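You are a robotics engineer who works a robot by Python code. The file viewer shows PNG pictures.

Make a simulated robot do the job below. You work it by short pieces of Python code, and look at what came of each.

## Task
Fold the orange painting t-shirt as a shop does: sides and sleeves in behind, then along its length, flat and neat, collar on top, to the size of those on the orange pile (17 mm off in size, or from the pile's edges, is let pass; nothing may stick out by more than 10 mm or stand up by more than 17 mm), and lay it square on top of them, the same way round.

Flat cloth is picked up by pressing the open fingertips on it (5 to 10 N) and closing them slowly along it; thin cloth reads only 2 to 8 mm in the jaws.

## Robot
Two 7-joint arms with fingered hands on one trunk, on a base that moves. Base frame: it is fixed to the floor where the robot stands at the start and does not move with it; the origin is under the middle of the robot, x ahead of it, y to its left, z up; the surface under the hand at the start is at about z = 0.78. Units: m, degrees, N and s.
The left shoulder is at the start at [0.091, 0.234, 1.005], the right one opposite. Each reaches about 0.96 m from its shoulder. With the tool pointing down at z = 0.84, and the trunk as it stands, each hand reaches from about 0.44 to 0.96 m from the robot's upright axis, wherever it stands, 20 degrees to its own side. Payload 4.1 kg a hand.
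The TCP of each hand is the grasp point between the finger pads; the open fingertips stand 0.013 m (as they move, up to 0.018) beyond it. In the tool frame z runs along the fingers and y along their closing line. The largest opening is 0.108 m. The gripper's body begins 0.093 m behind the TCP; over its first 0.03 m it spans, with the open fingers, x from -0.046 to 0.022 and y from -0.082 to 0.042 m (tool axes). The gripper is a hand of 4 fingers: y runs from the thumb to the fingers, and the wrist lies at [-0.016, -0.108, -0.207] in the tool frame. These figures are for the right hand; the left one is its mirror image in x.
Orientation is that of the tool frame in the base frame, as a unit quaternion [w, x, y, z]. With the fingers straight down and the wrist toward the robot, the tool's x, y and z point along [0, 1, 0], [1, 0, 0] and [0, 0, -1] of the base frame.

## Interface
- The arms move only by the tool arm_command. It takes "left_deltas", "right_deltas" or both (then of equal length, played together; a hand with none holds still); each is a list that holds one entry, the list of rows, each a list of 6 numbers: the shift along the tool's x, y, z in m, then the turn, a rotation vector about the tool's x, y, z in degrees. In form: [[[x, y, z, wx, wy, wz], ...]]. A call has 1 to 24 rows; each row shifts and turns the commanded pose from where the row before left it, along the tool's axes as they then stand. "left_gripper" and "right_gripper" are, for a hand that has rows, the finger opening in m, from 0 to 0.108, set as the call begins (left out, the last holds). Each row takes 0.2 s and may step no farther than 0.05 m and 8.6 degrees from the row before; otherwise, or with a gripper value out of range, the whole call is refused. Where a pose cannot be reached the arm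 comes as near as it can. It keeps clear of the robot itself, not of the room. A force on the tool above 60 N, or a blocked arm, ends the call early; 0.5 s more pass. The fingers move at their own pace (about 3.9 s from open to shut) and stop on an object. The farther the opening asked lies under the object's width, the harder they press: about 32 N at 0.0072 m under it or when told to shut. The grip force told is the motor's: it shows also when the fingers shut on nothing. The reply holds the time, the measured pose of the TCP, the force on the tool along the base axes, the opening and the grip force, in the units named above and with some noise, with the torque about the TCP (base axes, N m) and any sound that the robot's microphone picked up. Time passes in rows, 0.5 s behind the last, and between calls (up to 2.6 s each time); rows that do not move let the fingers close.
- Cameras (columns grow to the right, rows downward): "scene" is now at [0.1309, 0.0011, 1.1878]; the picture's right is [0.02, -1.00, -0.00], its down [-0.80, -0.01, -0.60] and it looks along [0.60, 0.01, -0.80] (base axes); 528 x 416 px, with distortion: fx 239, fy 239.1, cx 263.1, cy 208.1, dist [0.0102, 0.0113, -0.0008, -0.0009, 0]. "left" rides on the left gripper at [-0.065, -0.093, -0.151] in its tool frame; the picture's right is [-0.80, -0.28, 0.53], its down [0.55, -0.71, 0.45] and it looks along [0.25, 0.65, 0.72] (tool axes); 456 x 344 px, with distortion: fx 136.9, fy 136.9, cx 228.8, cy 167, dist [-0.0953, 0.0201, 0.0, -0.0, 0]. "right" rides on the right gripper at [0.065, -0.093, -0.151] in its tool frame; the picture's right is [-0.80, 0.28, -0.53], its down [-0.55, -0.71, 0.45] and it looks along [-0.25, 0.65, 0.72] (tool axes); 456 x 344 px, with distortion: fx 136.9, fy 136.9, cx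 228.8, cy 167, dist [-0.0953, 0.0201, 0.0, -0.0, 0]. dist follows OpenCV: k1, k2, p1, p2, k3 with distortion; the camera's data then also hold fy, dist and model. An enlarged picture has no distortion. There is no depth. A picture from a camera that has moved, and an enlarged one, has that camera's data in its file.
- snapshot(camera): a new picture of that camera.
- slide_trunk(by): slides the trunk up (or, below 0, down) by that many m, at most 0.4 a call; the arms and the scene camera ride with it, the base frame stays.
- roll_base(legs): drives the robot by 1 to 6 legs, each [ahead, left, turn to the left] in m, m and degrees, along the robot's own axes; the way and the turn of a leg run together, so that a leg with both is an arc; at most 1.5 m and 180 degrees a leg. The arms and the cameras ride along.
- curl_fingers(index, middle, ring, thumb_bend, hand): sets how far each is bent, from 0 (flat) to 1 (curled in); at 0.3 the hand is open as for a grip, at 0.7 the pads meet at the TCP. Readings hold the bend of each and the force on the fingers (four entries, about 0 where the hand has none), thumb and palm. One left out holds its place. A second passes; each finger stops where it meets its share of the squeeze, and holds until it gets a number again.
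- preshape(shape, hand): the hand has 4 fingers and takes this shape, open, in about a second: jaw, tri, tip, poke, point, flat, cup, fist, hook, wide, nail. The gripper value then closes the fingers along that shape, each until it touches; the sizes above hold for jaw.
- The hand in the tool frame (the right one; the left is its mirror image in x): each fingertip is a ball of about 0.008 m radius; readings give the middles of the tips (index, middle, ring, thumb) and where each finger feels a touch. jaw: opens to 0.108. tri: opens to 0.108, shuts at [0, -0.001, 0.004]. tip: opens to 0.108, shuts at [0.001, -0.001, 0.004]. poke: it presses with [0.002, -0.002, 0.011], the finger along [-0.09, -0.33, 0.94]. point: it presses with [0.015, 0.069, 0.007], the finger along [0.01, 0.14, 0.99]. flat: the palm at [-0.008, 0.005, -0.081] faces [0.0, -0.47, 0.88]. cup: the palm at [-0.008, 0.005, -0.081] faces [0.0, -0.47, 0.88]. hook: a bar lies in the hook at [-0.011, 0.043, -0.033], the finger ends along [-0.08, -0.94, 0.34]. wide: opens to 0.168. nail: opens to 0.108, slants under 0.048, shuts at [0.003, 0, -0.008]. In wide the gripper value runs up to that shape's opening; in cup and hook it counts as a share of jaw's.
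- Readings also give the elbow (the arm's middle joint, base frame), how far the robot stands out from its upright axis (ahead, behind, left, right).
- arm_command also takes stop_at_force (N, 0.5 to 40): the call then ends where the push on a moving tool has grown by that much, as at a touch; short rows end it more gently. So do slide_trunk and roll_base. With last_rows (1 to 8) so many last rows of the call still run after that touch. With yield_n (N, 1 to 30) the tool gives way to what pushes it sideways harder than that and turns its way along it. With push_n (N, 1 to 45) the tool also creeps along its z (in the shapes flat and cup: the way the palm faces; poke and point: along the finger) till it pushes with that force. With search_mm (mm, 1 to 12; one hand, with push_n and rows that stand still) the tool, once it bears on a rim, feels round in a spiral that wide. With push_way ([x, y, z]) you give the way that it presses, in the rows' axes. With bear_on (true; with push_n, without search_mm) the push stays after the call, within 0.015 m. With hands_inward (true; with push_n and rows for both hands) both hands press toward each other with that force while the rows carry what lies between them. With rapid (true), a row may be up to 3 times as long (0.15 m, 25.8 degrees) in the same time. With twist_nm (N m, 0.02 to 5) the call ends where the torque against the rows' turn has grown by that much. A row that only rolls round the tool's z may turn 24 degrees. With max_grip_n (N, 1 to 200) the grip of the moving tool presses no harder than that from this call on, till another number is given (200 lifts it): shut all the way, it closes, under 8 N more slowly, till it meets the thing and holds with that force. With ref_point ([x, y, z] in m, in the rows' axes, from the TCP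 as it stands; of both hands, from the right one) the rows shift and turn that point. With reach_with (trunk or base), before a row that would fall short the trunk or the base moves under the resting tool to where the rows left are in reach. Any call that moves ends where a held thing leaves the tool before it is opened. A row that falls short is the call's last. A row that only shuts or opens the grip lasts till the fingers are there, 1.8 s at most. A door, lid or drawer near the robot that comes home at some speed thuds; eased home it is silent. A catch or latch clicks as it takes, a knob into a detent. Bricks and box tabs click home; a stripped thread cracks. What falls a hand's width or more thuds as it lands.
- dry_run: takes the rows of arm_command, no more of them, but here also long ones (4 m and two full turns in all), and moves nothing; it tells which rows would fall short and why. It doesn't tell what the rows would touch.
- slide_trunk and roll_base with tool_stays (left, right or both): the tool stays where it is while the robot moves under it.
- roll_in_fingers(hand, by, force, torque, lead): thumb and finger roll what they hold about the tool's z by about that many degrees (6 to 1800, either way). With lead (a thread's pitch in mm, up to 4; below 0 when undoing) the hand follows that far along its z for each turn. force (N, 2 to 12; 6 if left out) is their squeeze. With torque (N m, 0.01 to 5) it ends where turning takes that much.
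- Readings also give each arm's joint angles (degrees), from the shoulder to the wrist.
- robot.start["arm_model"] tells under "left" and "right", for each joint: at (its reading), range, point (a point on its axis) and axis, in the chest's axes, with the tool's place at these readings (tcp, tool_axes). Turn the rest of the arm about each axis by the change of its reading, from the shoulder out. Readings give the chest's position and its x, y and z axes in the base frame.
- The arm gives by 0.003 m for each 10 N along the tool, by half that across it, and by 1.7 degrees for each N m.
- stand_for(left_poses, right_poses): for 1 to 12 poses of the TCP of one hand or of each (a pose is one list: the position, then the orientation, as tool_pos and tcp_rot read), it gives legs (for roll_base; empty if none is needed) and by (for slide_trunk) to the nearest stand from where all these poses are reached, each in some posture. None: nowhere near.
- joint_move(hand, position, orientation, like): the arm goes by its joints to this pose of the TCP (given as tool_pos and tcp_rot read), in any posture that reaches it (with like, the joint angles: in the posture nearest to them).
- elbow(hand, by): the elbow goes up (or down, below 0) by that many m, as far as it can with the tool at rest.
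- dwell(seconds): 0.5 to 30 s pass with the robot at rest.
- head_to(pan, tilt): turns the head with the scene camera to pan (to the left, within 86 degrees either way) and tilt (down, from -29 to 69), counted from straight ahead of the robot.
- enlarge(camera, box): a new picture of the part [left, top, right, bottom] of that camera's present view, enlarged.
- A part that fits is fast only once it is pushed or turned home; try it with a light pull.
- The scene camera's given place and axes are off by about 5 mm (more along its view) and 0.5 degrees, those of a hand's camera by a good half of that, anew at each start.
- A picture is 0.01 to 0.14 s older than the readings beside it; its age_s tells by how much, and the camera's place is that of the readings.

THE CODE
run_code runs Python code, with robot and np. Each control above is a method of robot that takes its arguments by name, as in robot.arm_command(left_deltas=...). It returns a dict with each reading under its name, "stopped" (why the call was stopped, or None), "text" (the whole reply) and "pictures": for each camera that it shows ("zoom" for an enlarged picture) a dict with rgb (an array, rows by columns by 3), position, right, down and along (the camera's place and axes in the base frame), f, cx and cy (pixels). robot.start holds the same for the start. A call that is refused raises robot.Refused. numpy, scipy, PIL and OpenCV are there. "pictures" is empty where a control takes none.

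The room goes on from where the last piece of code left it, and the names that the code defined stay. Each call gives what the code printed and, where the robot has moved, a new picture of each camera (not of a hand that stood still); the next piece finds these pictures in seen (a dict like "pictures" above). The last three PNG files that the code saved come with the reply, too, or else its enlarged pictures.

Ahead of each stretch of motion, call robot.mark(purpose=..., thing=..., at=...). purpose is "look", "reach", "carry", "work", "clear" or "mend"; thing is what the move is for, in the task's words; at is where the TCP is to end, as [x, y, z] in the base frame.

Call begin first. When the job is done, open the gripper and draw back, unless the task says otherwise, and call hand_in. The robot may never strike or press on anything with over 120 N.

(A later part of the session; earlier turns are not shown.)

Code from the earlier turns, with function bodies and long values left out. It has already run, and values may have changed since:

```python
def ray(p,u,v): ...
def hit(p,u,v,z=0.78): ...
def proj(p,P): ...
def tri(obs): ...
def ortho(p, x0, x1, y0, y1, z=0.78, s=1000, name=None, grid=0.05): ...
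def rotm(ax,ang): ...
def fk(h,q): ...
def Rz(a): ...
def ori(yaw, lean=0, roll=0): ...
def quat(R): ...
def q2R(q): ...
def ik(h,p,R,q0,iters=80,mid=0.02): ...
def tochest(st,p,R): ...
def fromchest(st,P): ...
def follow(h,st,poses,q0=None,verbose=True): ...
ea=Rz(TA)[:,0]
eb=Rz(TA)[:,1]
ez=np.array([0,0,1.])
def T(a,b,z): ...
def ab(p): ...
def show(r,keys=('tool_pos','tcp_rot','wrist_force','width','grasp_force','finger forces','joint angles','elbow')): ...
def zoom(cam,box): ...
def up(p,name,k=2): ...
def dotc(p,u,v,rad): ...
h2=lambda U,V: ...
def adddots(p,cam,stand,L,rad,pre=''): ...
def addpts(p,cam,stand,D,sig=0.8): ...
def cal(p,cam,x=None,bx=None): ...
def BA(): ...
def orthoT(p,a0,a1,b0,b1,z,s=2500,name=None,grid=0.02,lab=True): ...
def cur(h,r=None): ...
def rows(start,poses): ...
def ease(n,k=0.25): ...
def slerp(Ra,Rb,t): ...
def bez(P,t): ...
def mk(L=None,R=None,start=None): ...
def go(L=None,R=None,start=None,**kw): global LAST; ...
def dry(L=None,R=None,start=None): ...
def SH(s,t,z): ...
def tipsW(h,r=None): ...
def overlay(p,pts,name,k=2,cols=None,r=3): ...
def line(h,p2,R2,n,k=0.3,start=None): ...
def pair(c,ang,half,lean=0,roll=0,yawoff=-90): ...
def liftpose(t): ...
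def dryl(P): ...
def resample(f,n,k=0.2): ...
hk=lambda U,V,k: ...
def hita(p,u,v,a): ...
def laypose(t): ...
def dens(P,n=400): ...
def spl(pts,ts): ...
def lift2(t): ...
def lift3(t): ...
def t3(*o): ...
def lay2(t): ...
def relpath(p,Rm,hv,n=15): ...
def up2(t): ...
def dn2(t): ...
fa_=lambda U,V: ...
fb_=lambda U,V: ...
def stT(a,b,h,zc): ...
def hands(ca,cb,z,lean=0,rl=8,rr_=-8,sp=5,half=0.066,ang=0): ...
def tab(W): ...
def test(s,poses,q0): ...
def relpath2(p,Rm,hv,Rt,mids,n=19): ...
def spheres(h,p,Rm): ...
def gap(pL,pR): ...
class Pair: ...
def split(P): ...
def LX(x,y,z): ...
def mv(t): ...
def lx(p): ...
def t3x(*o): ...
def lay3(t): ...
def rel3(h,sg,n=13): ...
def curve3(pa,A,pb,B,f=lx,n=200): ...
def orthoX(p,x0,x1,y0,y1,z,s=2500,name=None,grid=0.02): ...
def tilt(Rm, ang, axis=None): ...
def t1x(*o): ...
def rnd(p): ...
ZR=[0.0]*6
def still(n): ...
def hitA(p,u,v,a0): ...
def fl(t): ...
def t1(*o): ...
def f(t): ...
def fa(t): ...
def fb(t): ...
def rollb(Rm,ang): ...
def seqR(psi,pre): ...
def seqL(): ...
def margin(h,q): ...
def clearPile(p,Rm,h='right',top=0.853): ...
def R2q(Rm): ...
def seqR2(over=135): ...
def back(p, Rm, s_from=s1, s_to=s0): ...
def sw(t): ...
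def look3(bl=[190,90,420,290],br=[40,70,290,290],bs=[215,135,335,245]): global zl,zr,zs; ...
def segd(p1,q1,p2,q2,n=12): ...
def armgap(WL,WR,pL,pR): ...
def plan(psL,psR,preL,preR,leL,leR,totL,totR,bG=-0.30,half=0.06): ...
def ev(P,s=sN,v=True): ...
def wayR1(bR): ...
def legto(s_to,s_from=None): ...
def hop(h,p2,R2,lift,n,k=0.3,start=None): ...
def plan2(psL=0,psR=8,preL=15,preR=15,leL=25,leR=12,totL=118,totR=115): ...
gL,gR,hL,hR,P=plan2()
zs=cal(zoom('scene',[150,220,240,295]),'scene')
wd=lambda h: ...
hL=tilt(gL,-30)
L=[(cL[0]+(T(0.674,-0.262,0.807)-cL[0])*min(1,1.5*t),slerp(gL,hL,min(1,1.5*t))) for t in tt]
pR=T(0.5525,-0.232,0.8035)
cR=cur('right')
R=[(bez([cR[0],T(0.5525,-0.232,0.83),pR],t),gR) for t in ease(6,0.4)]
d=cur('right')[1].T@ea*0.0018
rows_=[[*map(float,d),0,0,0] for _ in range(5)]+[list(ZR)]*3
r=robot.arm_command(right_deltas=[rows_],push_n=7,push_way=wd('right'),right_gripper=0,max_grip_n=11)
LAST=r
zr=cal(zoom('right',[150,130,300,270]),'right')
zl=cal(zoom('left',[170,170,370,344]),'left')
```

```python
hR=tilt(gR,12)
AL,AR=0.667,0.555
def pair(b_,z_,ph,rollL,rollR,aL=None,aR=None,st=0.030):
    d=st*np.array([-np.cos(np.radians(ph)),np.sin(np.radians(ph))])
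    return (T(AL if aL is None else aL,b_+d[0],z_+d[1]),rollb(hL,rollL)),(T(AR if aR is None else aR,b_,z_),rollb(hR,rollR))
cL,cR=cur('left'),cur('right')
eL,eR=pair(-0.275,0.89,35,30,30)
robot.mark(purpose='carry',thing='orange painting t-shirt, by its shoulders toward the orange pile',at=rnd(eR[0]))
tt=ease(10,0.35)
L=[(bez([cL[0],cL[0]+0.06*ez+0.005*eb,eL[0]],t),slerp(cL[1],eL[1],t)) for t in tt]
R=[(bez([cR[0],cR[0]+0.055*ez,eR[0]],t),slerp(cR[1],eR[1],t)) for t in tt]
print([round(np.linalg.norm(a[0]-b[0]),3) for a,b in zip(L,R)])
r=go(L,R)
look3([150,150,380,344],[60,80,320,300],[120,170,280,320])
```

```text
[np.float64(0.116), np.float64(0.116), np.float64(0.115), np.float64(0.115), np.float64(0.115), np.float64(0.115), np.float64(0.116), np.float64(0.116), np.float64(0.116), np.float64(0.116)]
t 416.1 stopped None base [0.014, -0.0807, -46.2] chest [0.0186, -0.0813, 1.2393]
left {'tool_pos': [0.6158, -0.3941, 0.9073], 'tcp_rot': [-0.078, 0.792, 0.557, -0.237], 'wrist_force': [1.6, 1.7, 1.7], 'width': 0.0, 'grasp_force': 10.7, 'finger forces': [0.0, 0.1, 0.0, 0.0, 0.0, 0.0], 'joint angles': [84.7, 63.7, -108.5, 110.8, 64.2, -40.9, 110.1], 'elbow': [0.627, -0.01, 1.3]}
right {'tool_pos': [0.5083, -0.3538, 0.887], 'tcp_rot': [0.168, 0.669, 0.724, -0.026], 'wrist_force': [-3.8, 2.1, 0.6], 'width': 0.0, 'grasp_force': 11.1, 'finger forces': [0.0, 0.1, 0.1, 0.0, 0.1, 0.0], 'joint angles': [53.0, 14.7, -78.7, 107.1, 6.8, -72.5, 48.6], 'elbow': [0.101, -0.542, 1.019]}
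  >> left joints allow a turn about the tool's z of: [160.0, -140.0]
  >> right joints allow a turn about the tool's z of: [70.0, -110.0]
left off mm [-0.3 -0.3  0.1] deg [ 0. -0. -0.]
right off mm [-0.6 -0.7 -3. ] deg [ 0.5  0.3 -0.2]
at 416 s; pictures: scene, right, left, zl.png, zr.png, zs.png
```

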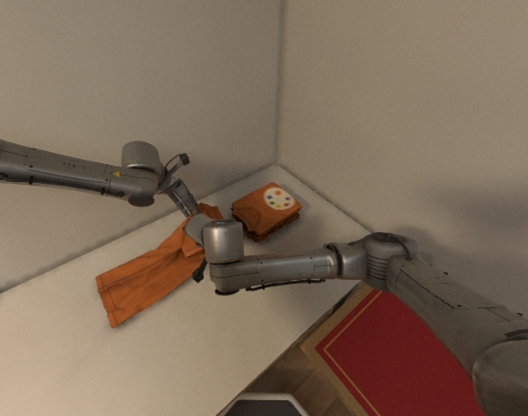

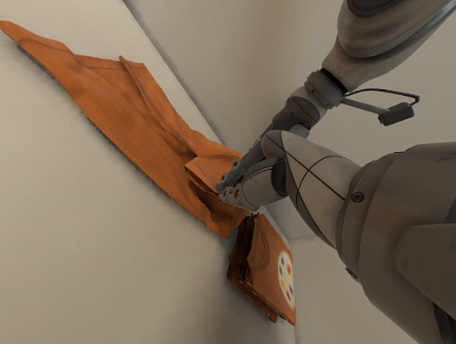

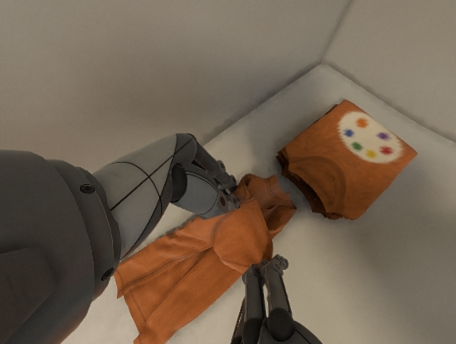

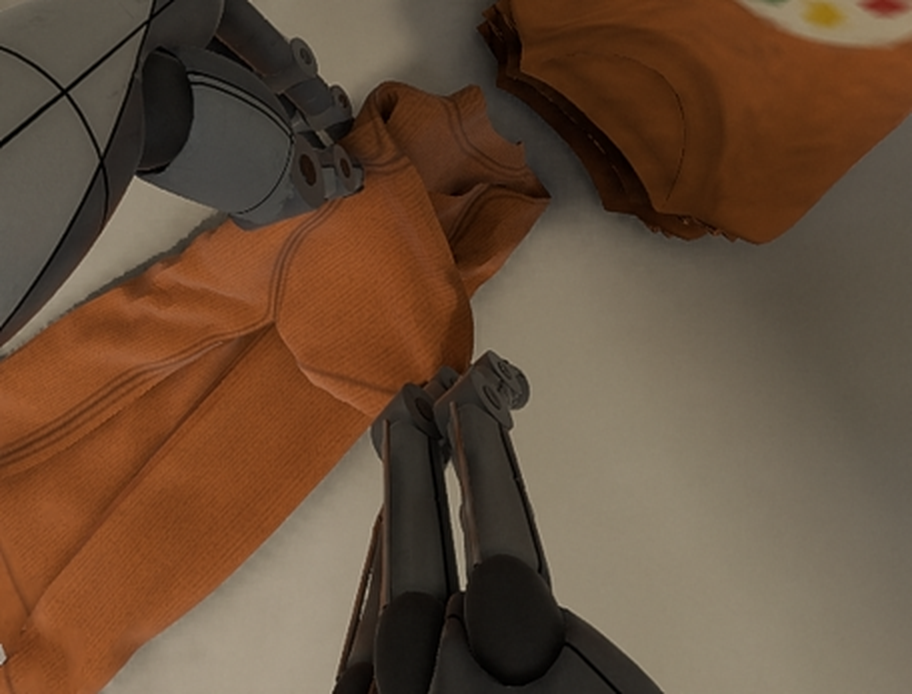

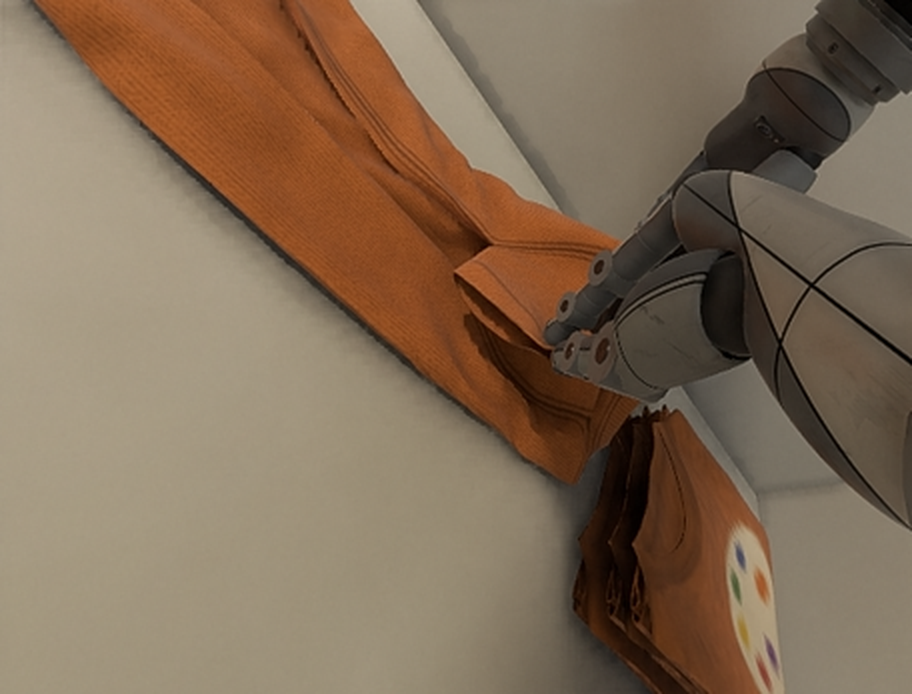

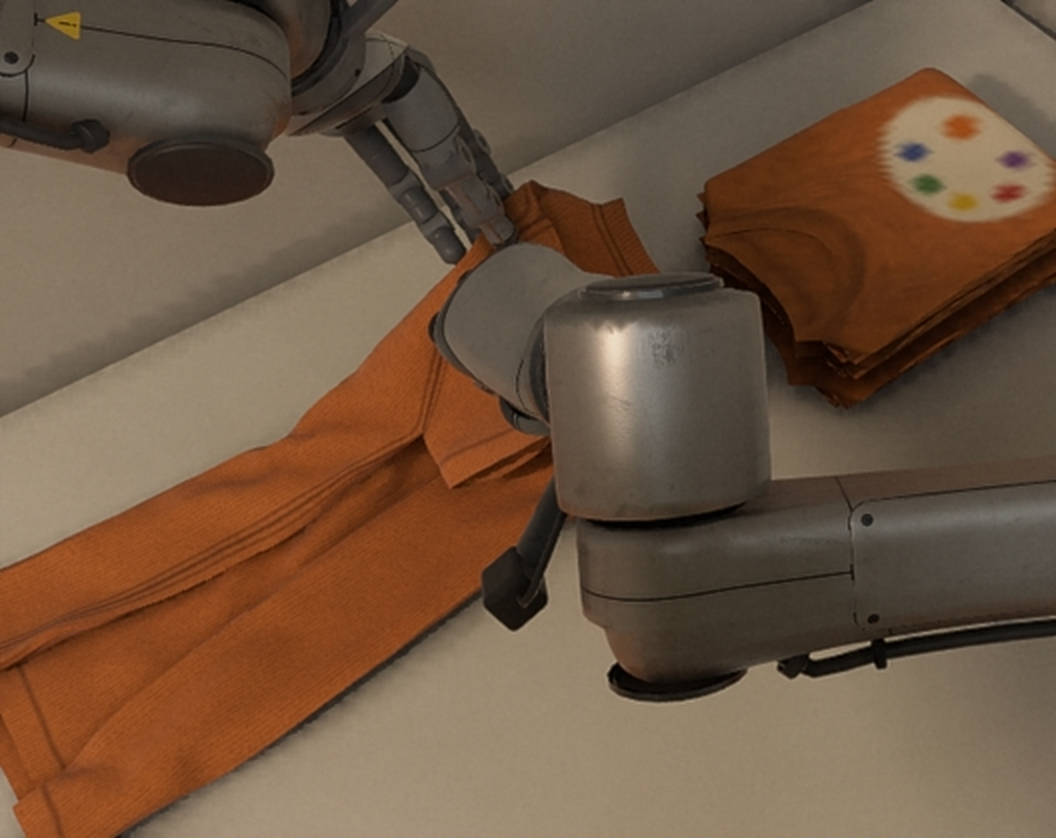

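```python
S=cal(seen['scene'],'scene');print('hem near',ab(hit(S,112,328,0.79)),'hem far',ab(hit(S,95,277,0.795)))
cL,cR=cur('left'),cur('right')
eL=(T(0.678,-0.328,0.812),rollb(hL,12));eR=(T(0.564,-0.296,0.812),gR)
robot.mark(purpose='mend',thing='orange painting t-shirt, lay the collar end down to grip it anew',at=rnd(eR[0]))
tt=ease(11,0.3)
L=[(bez([cL[0],T(0.678,-0.303,0.85),eL[0]],t),slerp(cL[1],eL[1],t)) for t in tt]
R=[(bez([cR[0],T(0.563,-0.275,0.845),eR[0]],t),slerp(cR[1],eR[1],t)) for t in tt]
print(min(gap(a,b) for a,b in zip(L,R)),clearPile(*eL,h='left',top=0.84),clearPile(*eR,top=0.84))
r=go(L,R)
look3([150,150,380,344],[110,100,320,290],[120,170,280,320])
```

```text
hem near [0.5323 0.025  0.79  ] hem far [0.7093 0.0268 0.795 ]
0.04928082915830252 [np.float64(0.131), np.float64(0.144), np.float64(0.006), np.float64(0.041), np.float64(0.088), np.float64(0.139), np.float64(0.176)] [np.float64(0.168), np.float64(0.152), np.float64(0.004), np.float64(0.042), np.float64(0.066), np.float64(0.089), np.float64(0.12)]
t 418.8 stopped None base [0.014, -0.0807, -46.2] chest [0.0184, -0.082, 1.2395]
left {'tool_pos': [0.6223, -0.4236, 0.8119], 'tcp_rot': [-0.185, 0.776, 0.588, -0.131], 'wrist_force': [4.3, 3.4, 4.3], 'width': 0.0, 'grasp_force': 11.1, 'finger forces': [0.0, 0.1, 0.1, 0.0, 0.0, 0.0], 'joint angles': [83.4, 44.0, -112.4, 89.8, 78.5, -51.1, 100.0], 'elbow': [0.601, -0.129, 1.251]}
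right {'tool_pos': [0.515, -0.376, 0.8123], 'tcp_rot': [-0.056, 0.705, 0.696, 0.12], 'wrist_force': [-3.3, 1.8, -0.8], 'width': 0.0, 'grasp_force': 11.0, 'finger forces': [0.0, 0.0, 0.1, 0.2, 0.0, 0.0], 'joint angles': [46.9, 18.3, -70.0, 95.7, 32.1, -49.4, 45.9], 'elbow': [0.062, -0.55, 0.997]}
  >> left joints allow a turn about the tool's z of: [110.0, -70.0]
  >> right joints allow a turn about the tool's z of: [90.0, -30.0]
left off mm [-0.5 -0.1 -0.1] deg [-0.3 -0.  -0.1]
right off mm [ 0.3 -0.8  0.3] deg [-0.5 -0.1  0. ]
at 419 s; pictures: scene, right, left, zl.png, zr.png, zs.png
```

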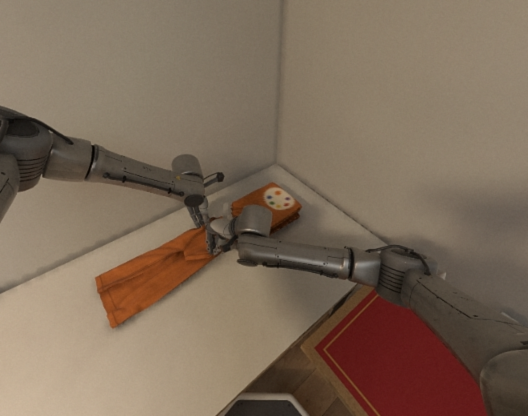

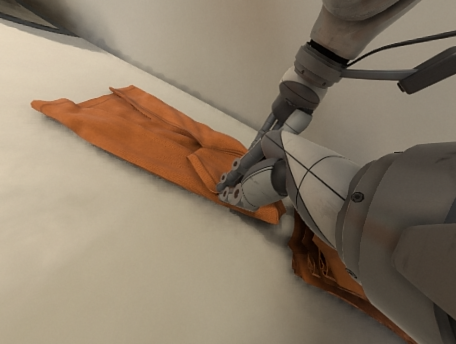

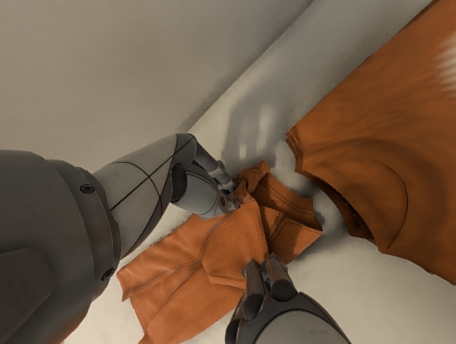

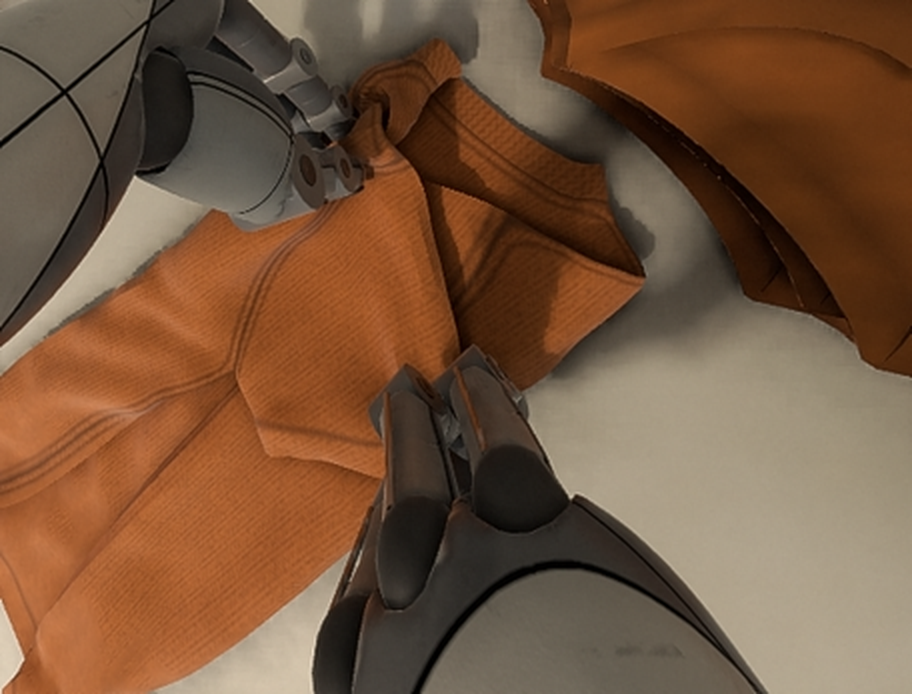

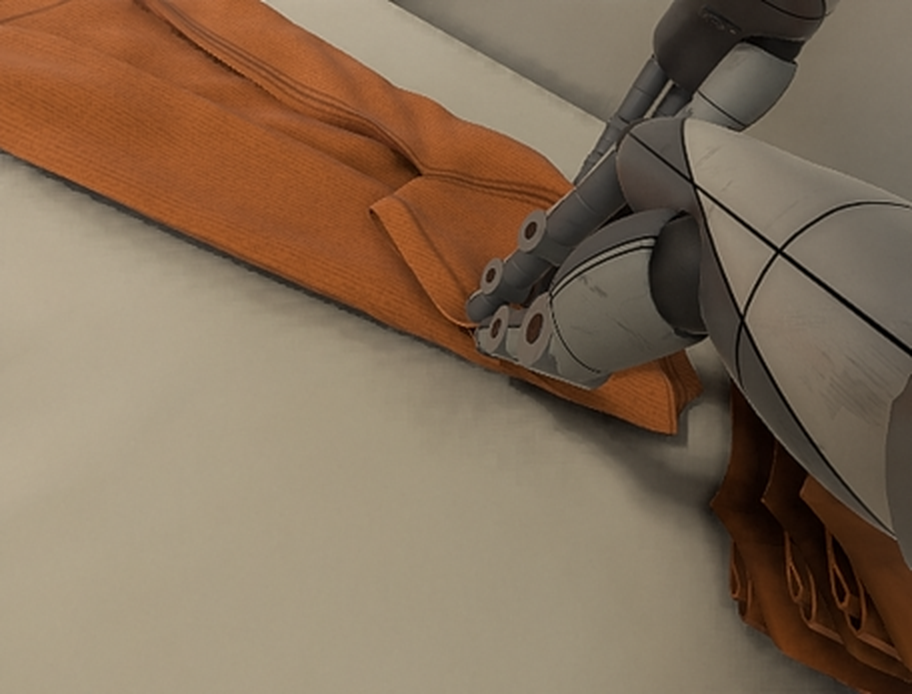

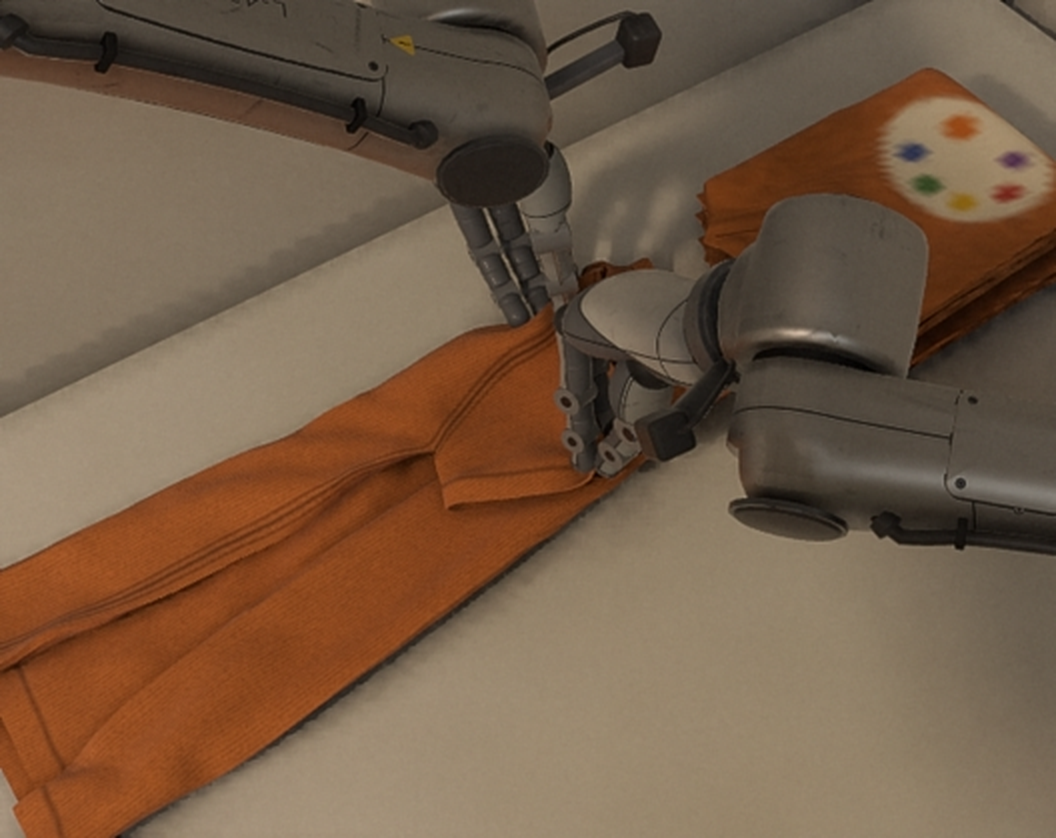

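```python
print('near shoulder',t3((zl,643,280),(zr,675,433)),'near tip',t3((zl,603,165),(zr,702,393)))
eL=(T(0.716,-0.328,0.809),rollb(hL,12));eR=(T(0.600,-0.296,0.810),gR)
robot.mark(purpose='mend',thing='orange painting t-shirt, pull the chest flat',at=rnd(eL[0]))
r=go(line('left',*eL,6,0.3),line('right',*eR,6,0.3))
look3([150,150,380,344],[110,100,320,290],[120,170,280,320])
```

```text
near shoulder (array([ 0.5738, -0.3879,  0.7933]), array([0.3, 0.3])) near tip (array([ 0.6098, -0.4057,  0.7852]), array([0.3, 0.3]))
t 420.5 stopped None base [0.014, -0.0807, -46.2] chest [0.0186, -0.0822, 1.2395]
left {'tool_pos': [0.6604, -0.4294, 0.8094], 'tcp_rot': [-0.186, 0.776, 0.589, -0.128], 'wrist_force': [0.8, 2.4, 2.2], 'width': 0.0, 'grasp_force': 11.2, 'finger forces': [0.1, 0.0, 0.0, 0.0, 0.0, 0.0], 'joint angles': [81.9, 42.6, -110.8, 81.4, 83.0, -51.3, 91.3], 'elbow': [0.598, -0.134, 1.24]}
right {'tool_pos': [0.5499, -0.3801, 0.8095], 'tcp_rot': [-0.061, 0.706, 0.695, 0.124], 'wrist_force': [-2.6, 1.4, -0.3], 'width': 0.0, 'grasp_force': 11.0, 'finger forces': [0.1, 0.0, 0.0, 0.1, 0.2, 0.0], 'joint angles': [50.1, 14.7, -69.7, 87.8, 36.4, -46.4, 43.1], 'elbow': [0.092, -0.539, 1.008]}
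  >> left joints allow a turn about the tool's z of: [90.0, -60.0]
  >> right joints allow a turn about the tool's z of: [90.0, -30.0]
left off mm [-0.  -0.3  0.4] deg [ 0.1 -0.2 -0. ]
right off mm [-0.4  0.4 -0.5] deg [ 0.2  0.  -0.1]
at 420 s; pictures: scene, right, left, zl.png, zr.png, zs.png
```

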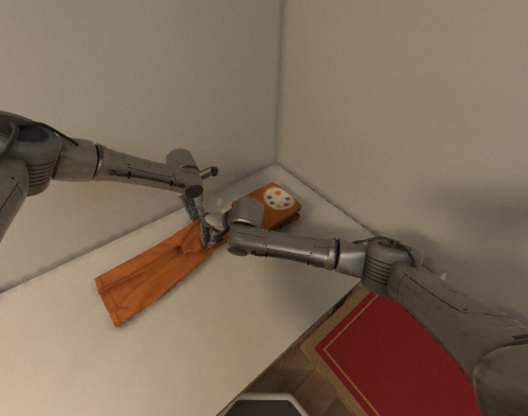

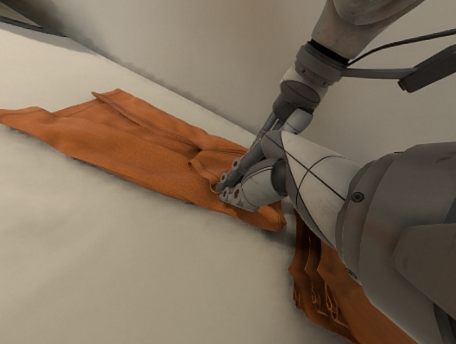

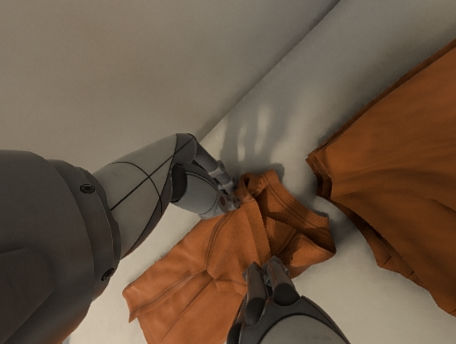

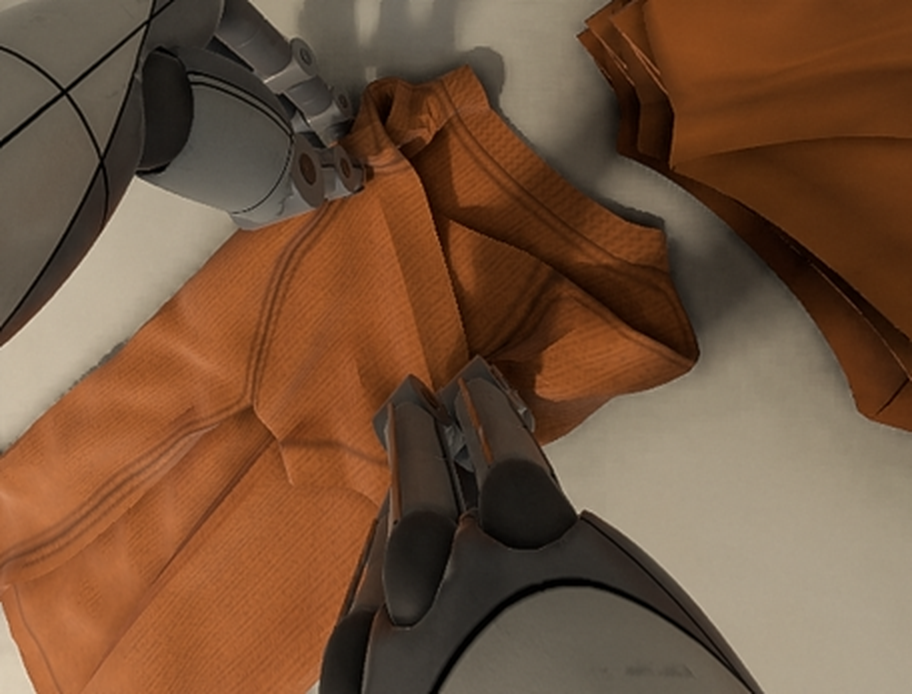

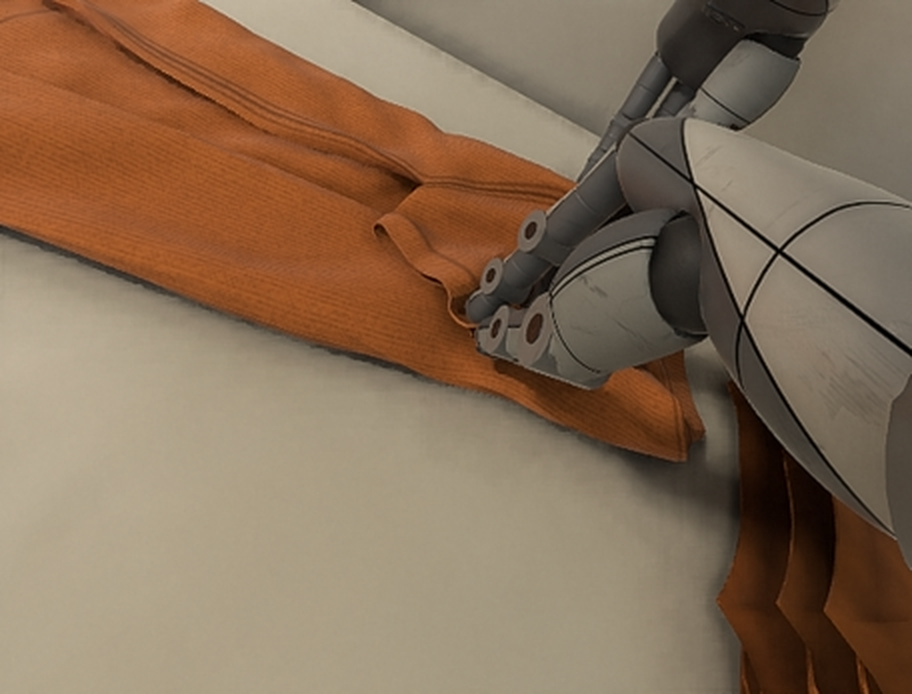

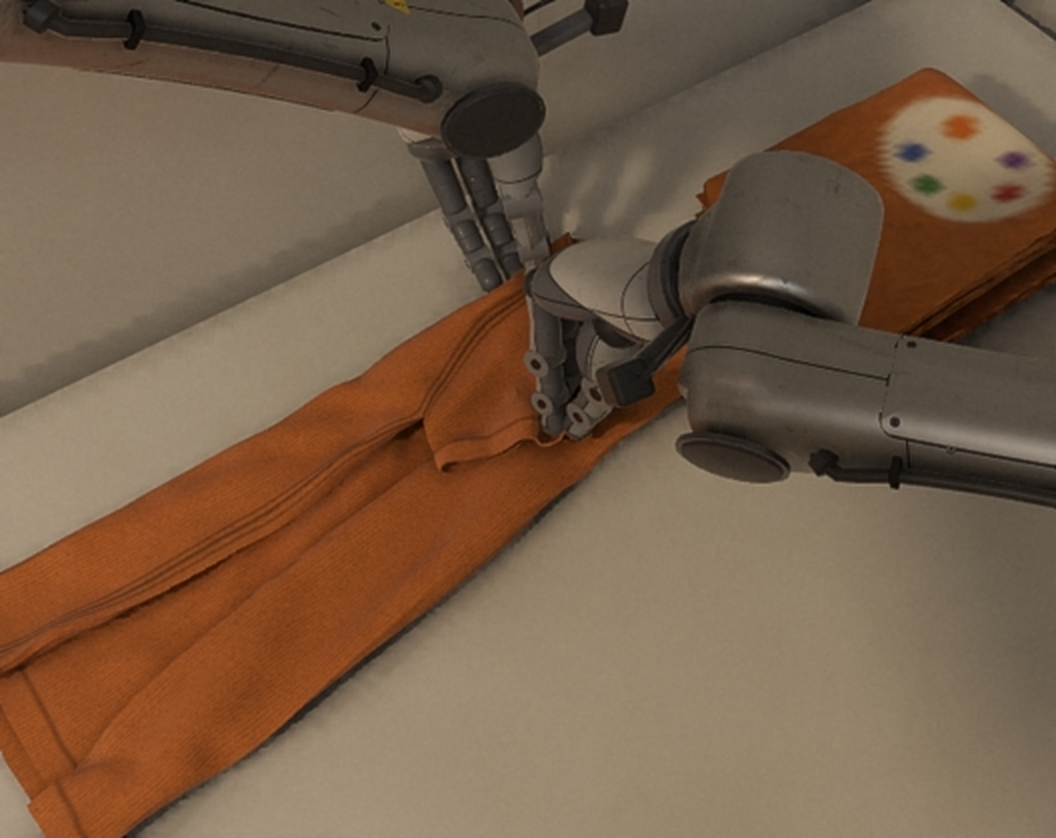

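```python
print('near shoulder',t3((zl,696,364),(zr,686,460)),'near tip',t3((zl,664,229),(zr,705,437)))
for z in(0.785,0.79,0.795): print(z,[ab(hit(zr,*h2(u,v),z)).round(3)[:2].tolist() for u,v in((330,345),(440,382),(500,396),(570,428))],[ab(hit(zs,*h2(u,v),z)).round(3)[:2].tolist() for u,v in((520,528),(580,478),(615,443))])
print(np.round([ab(x) for x in tipsW('right')],4))
```

```text
near shoulder (array([ 0.5906, -0.3838,  0.8031]), array([0.4, 0.4])) near tip (array([ 0.6197, -0.4059,  0.7828]), array([0.3, 0.3]))
0.785 [[0.566, -0.236], [0.576, -0.282], [0.584, -0.307], [0.587, -0.34]] [[0.566, -0.236], [0.574, -0.279], [0.583, -0.307]]
0.79 [[0.564, -0.237], [0.573, -0.282], [0.581, -0.306], [0.584, -0.339]] [[0.563, -0.236], [0.571, -0.278], [0.58, -0.306]]
0.795 [[0.562, -0.238], [0.571, -0.282], [0.579, -0.306], [0.582, -0.337]] [[0.56, -0.235], [0.568, -0.277], [0.576, -0.305]]
[[ 0.6037 -0.2832  0.8076]
 [ 0.6034 -0.3042  0.8055]
 [ 0.6036 -0.3219  0.8018]
 [ 0.5945 -0.293   0.8066]]
at 420 s; pictures: none, as the robot has not moved
```

```python
robot.mark(purpose='mend',thing='orange painting t-shirt, grip the near crease anew',at=rnd(T(0.587,-0.297,0.80)))
cR=cur('right')
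R=[(bez([cR[0],T(0.592,-0.296,0.832),T(0.586,-0.297,0.826),T(0.586,-0.297,0.803)],t),gR) for t in ease(9,0.25)]
r=go(None,R,right_gripper=0.038)
print(np.round([ab(x) for x in tipsW('right')],4))
look3([150,150,380,344],[150,130,300,270],[170,200,250,280])
```

```text
t 422.8 stopped None base [0.014, -0.0808, -46.2] chest [0.0186, -0.0821, 1.2402]
left {'tool_pos': [0.6613, -0.4291, 0.8091], 'tcp_rot': [-0.186, 0.776, 0.589, -0.128], 'wrist_force': [0.9, 2.2, 2.0], 'width': 0.0, 'grasp_force': 10.8, 'finger forces': [0.0, 0.0, 0.1, 0.0, 0.0, 0.1], 'joint angles': [81.8, 42.6, -110.8, 81.2, 83.0, -51.2, 91.3], 'elbow': [0.598, -0.134, 1.239]}
right {'tool_pos': [0.5365, -0.3797, 0.8032], 'tcp_rot': [-0.061, 0.705, 0.695, 0.124], 'wrist_force': [-2.5, 1.4, 0.7], 'width': 0.0371, 'grasp_force': 0.0, 'finger forces': [0.1, 0.1, 0.1, 0.0, 0.1, 0.0], 'joint angles': [48.7, 16.1, -70.4, 89.8, 34.9, -46.2, 44.1], 'elbow': [0.08, -0.543, 1.003]}
  >> right joints allow a turn about the tool's z of: [90.0, -30.0]
right off mm [ 0.2 -0.3  0.2] deg [ 0.2  0.  -0. ]
[[ 0.6122 -0.2846  0.804 ]
 [ 0.6138 -0.3025  0.7985]
 [ 0.6164 -0.3204  0.7992]
 [ 0.5603 -0.3013  0.7979]]
at 423 s; pictures: scene, right, zl.png, zr.png, zs.png
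```

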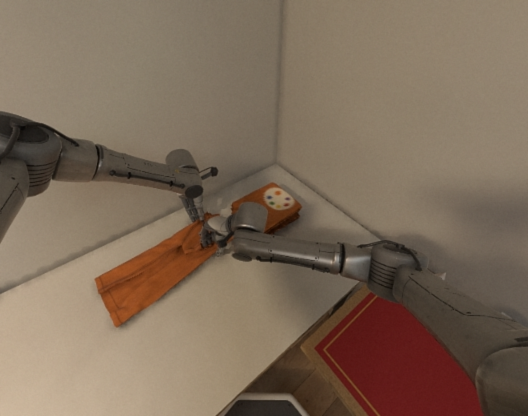

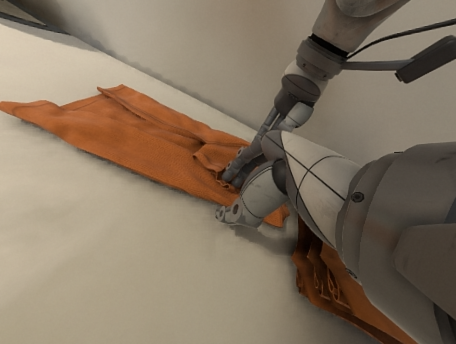

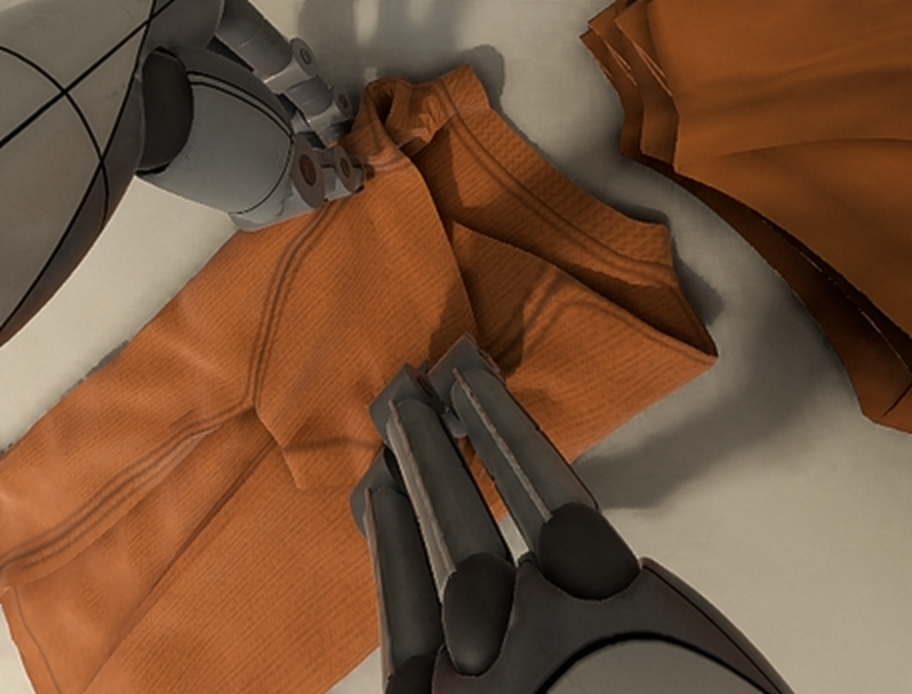

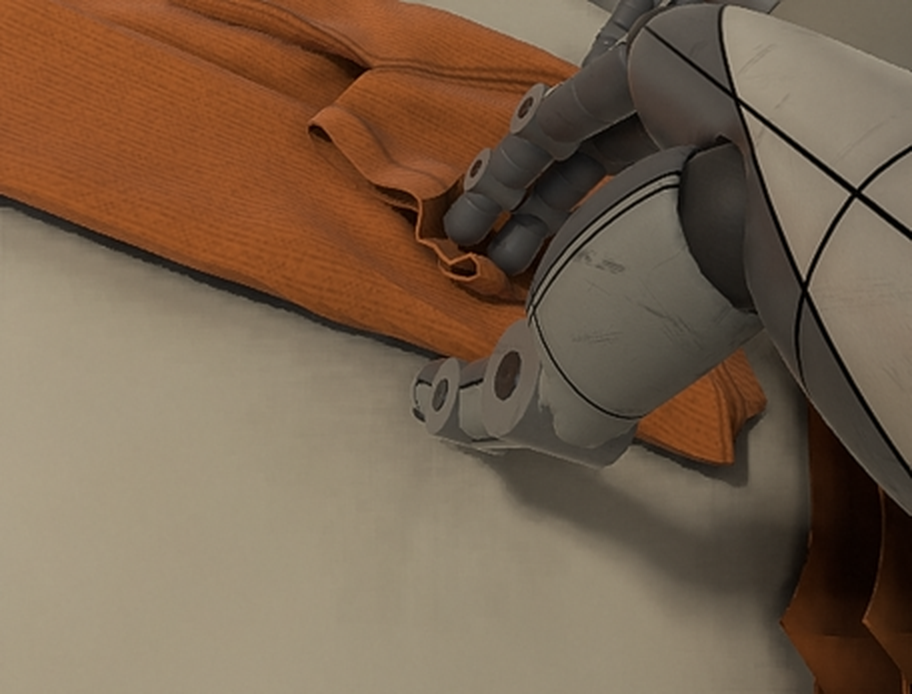

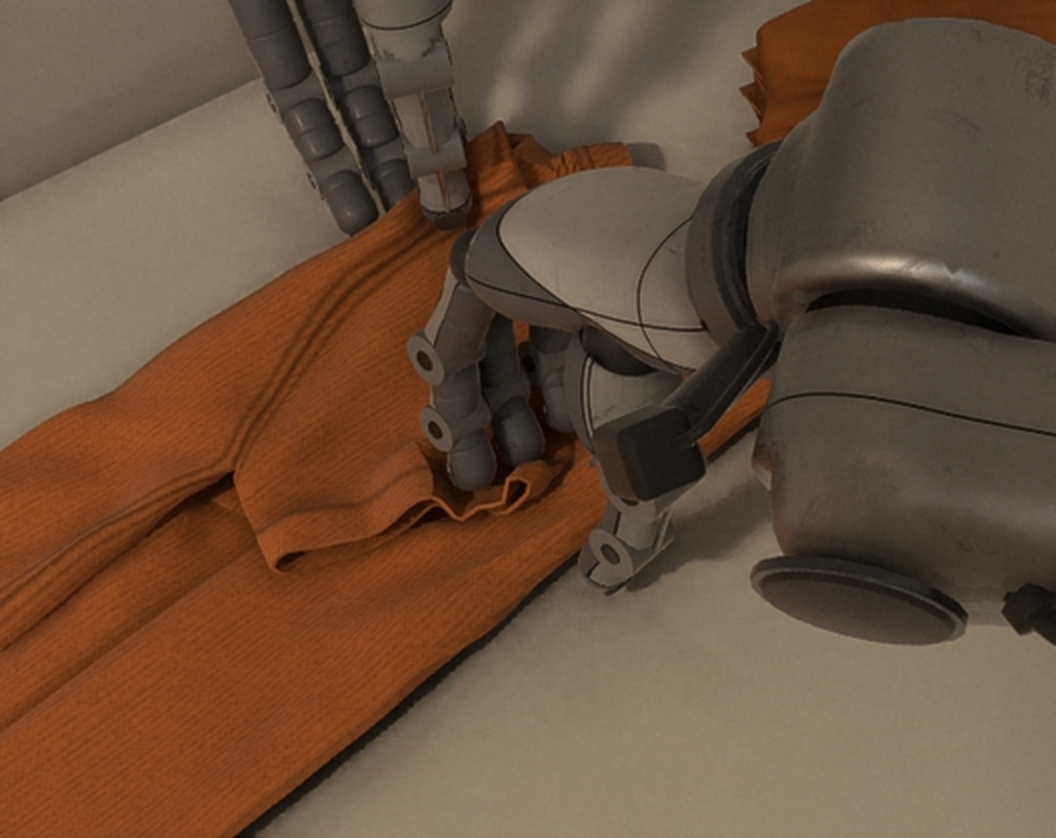

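```python
gR2=tilt(gR,5)
r=go(None,line('right',T(0.587,-0.297,0.7985),gR2,3,0.5))
r=robot.arm_command(right_deltas=still(5),push_n=7,push_way=wd('right'));LAST=r;show(r)
print(np.round([ab(x) for x in tipsW('right')],4))
look3([150,150,380,344],[170,150,290,260],[180,215,240,275])
```

```text
t 423.9 stopped None base [0.014, -0.0808, -46.2] chest [0.0182, -0.082, 1.2402]
left {'tool_pos': [0.6612, -0.4291, 0.8091], 'tcp_rot': [-0.186, 0.776, 0.589, -0.128], 'wrist_force': [1.6, 2.3, 2.1], 'width': 0.0, 'grasp_force': 11.0, 'finger forces': [0.0, 0.1, 0.0, 0.0, 0.0, 0.1], 'joint angles': [81.8, 42.5, -110.8, 81.1, 83.1, -51.2, 91.2], 'elbow': [0.598, -0.134, 1.239]}
right {'tool_pos': [0.5371, -0.3794, 0.7996], 'tcp_rot': [-0.026, 0.7, 0.699, 0.147], 'wrist_force': [-3.3, 2.1, 3.3], 'width': 0.0377, 'grasp_force': 0.0, 'finger forces': [0.0, 0.1, 0.1, 0.0, 2.2, 0.1], 'joint angles': [45.4, 16.1, -69.8, 90.3, 28.4, -42.6, 44.3], 'elbow': [0.065, -0.536, 0.987]}
  >> right joints allow a turn about the tool's z of: [80.0, -30.0]
right off mm [-0.2  0.2  1.1] deg [-0.1  0.2  0. ]
t 425.4 stopped None base [0.014, -0.0807, -46.2] chest [0.0178, -0.0817, 1.2402]
left {'tool_pos': [0.661, -0.429, 0.8092], 'tcp_rot': [-0.186, 0.776, 0.589, -0.128], 'wrist_force': [1.3, 2.6, 3.5], 'width': 0.0, 'grasp_force': 10.6, 'finger forces': [0.0, 0.1, 0.0, 0.1, 0.0, 0.0], 'joint angles': [81.8, 42.5, -110.8, 81.0, 83.1, -51.2, 91.1], 'elbow': [0.598, -0.135, 1.239]}
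right {'tool_pos': [0.5368, -0.3794, 0.7991], 'tcp_rot': [-0.027, 0.7, 0.698, 0.146], 'wrist_force': [-3.0, 2.2, 6.5], 'width': 0.0389, 'grasp_force': 0.1, 'finger forces': [0.0, 0.1, 0.0, 0.0, 5.3, 0.0], 'joint angles': [45.5, 16.1, -69.8, 90.2, 28.5, -42.6, 44.2], 'elbow': [0.065, -0.536, 0.987]}
  >> right joints allow a turn about the tool's z of: [70.0, -30.0]
[[ 0.6123 -0.2842  0.8019]
 [ 0.6147 -0.3029  0.7978]
 [ 0.6168 -0.32    0.7977]
 [ 0.561  -0.3009  0.7917]]
at 425 s; pictures: scene, right, zl.png, zr.png, zs.png
```

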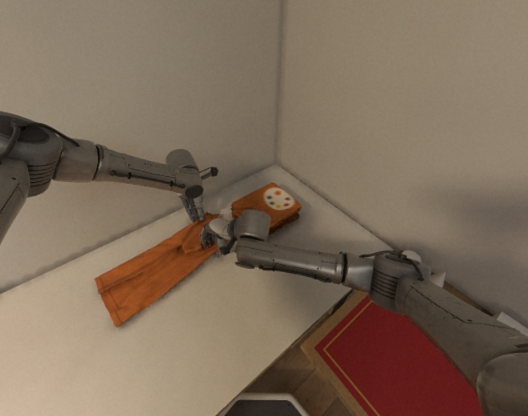

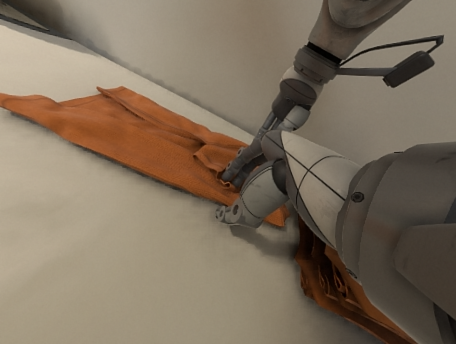

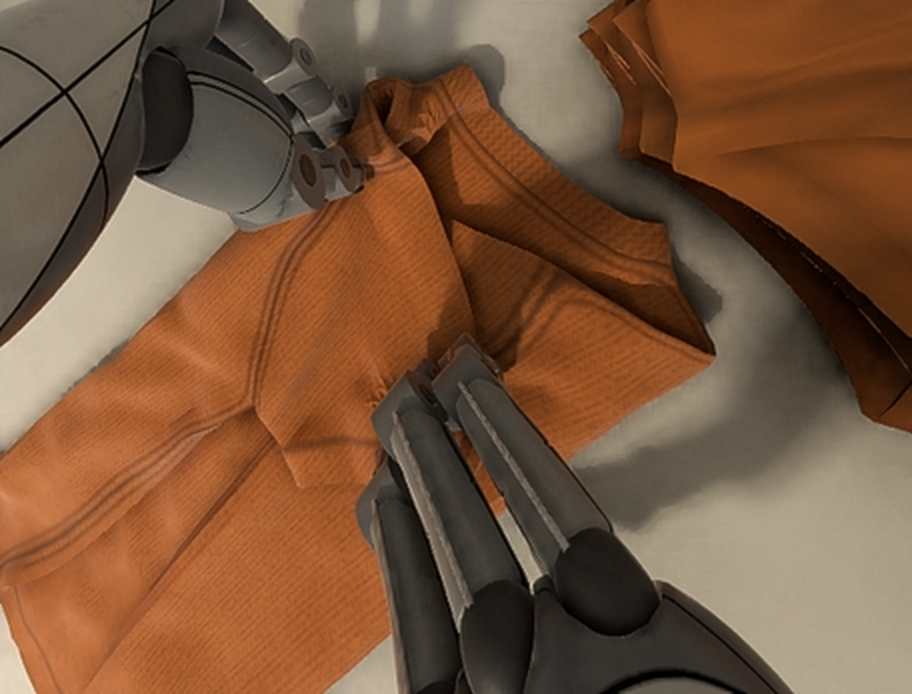

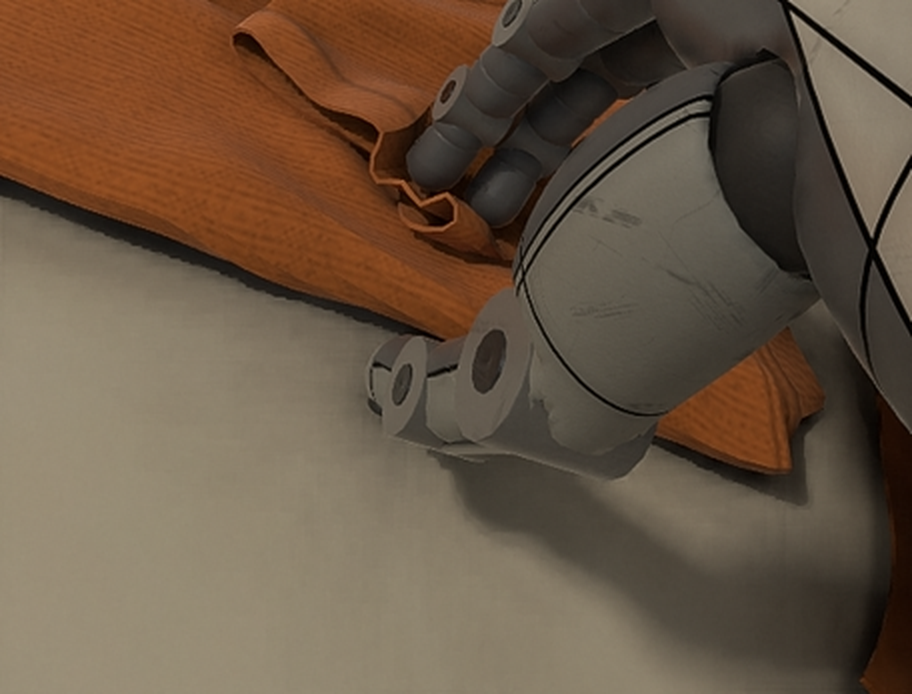

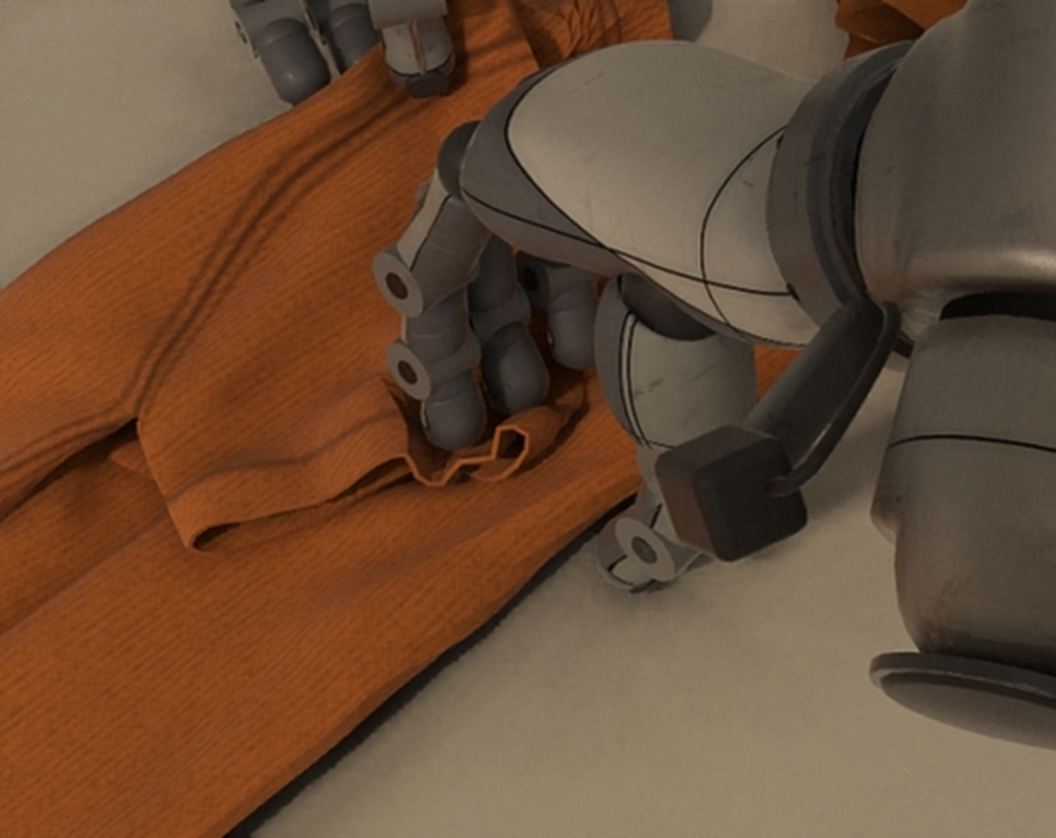

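```python
robot.mark(purpose='work',thing='orange painting t-shirt: pinch the near shoulder with the sleeve tip',at=rnd(T(0.602,-0.297,0.799)))
d=cur('right')[1].T@ea*0.0024
rows_=[[*map(float,d),0,0,0] for _ in range(6)]+[list(ZR)]*4
r=robot.arm_command(right_deltas=[rows_],push_n=6,push_way=wd('right'),right_gripper=0,max_grip_n=11);LAST=r;show(r)
print(np.round([ab(x) for x in tipsW('right')],4))
look3([150,150,380,344],[170,150,290,260],[180,210,240,270])
```

```text
t 427.9 stopped None base [0.014, -0.0808, -46.2] chest [0.0182, -0.0819, 1.2402]
left {'tool_pos': [0.6608, -0.4292, 0.809], 'tcp_rot': [-0.186, 0.776, 0.589, -0.128], 'wrist_force': [2.5, 2.1, 4.8], 'width': 0.0, 'grasp_force': 11.3, 'finger forces': [0.0, 0.0, 0.0, 0.0, 0.0, 0.0], 'joint angles': [81.8, 42.5, -110.8, 81.1, 83.0, -51.3, 91.2], 'elbow': [0.598, -0.135, 1.239]}
right {'tool_pos': [0.5523, -0.3811, 0.8003], 'tcp_rot': [-0.023, 0.699, 0.699, 0.15], 'wrist_force': [-1.3, 1.3, 5.5], 'width': 0.0, 'grasp_force': 10.6, 'finger forces': [0.1, 0.1, 0.1, 0.0, 0.0, 0.1], 'joint angles': [46.7, 14.6, -69.7, 87.2, 29.6, -41.1, 43.2], 'elbow': [0.077, -0.531, 0.991]}
  >> right joints allow a turn about the tool's z of: [70.0, -20.0]
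[[ 0.6049 -0.2851  0.7985]
 [ 0.6103 -0.3032  0.7945]
 [ 0.6056 -0.3237  0.7931]
 [ 0.5902 -0.2961  0.7939]]
at 428 s; pictures: scene, right, zl.png, zr.png, zs.png
```

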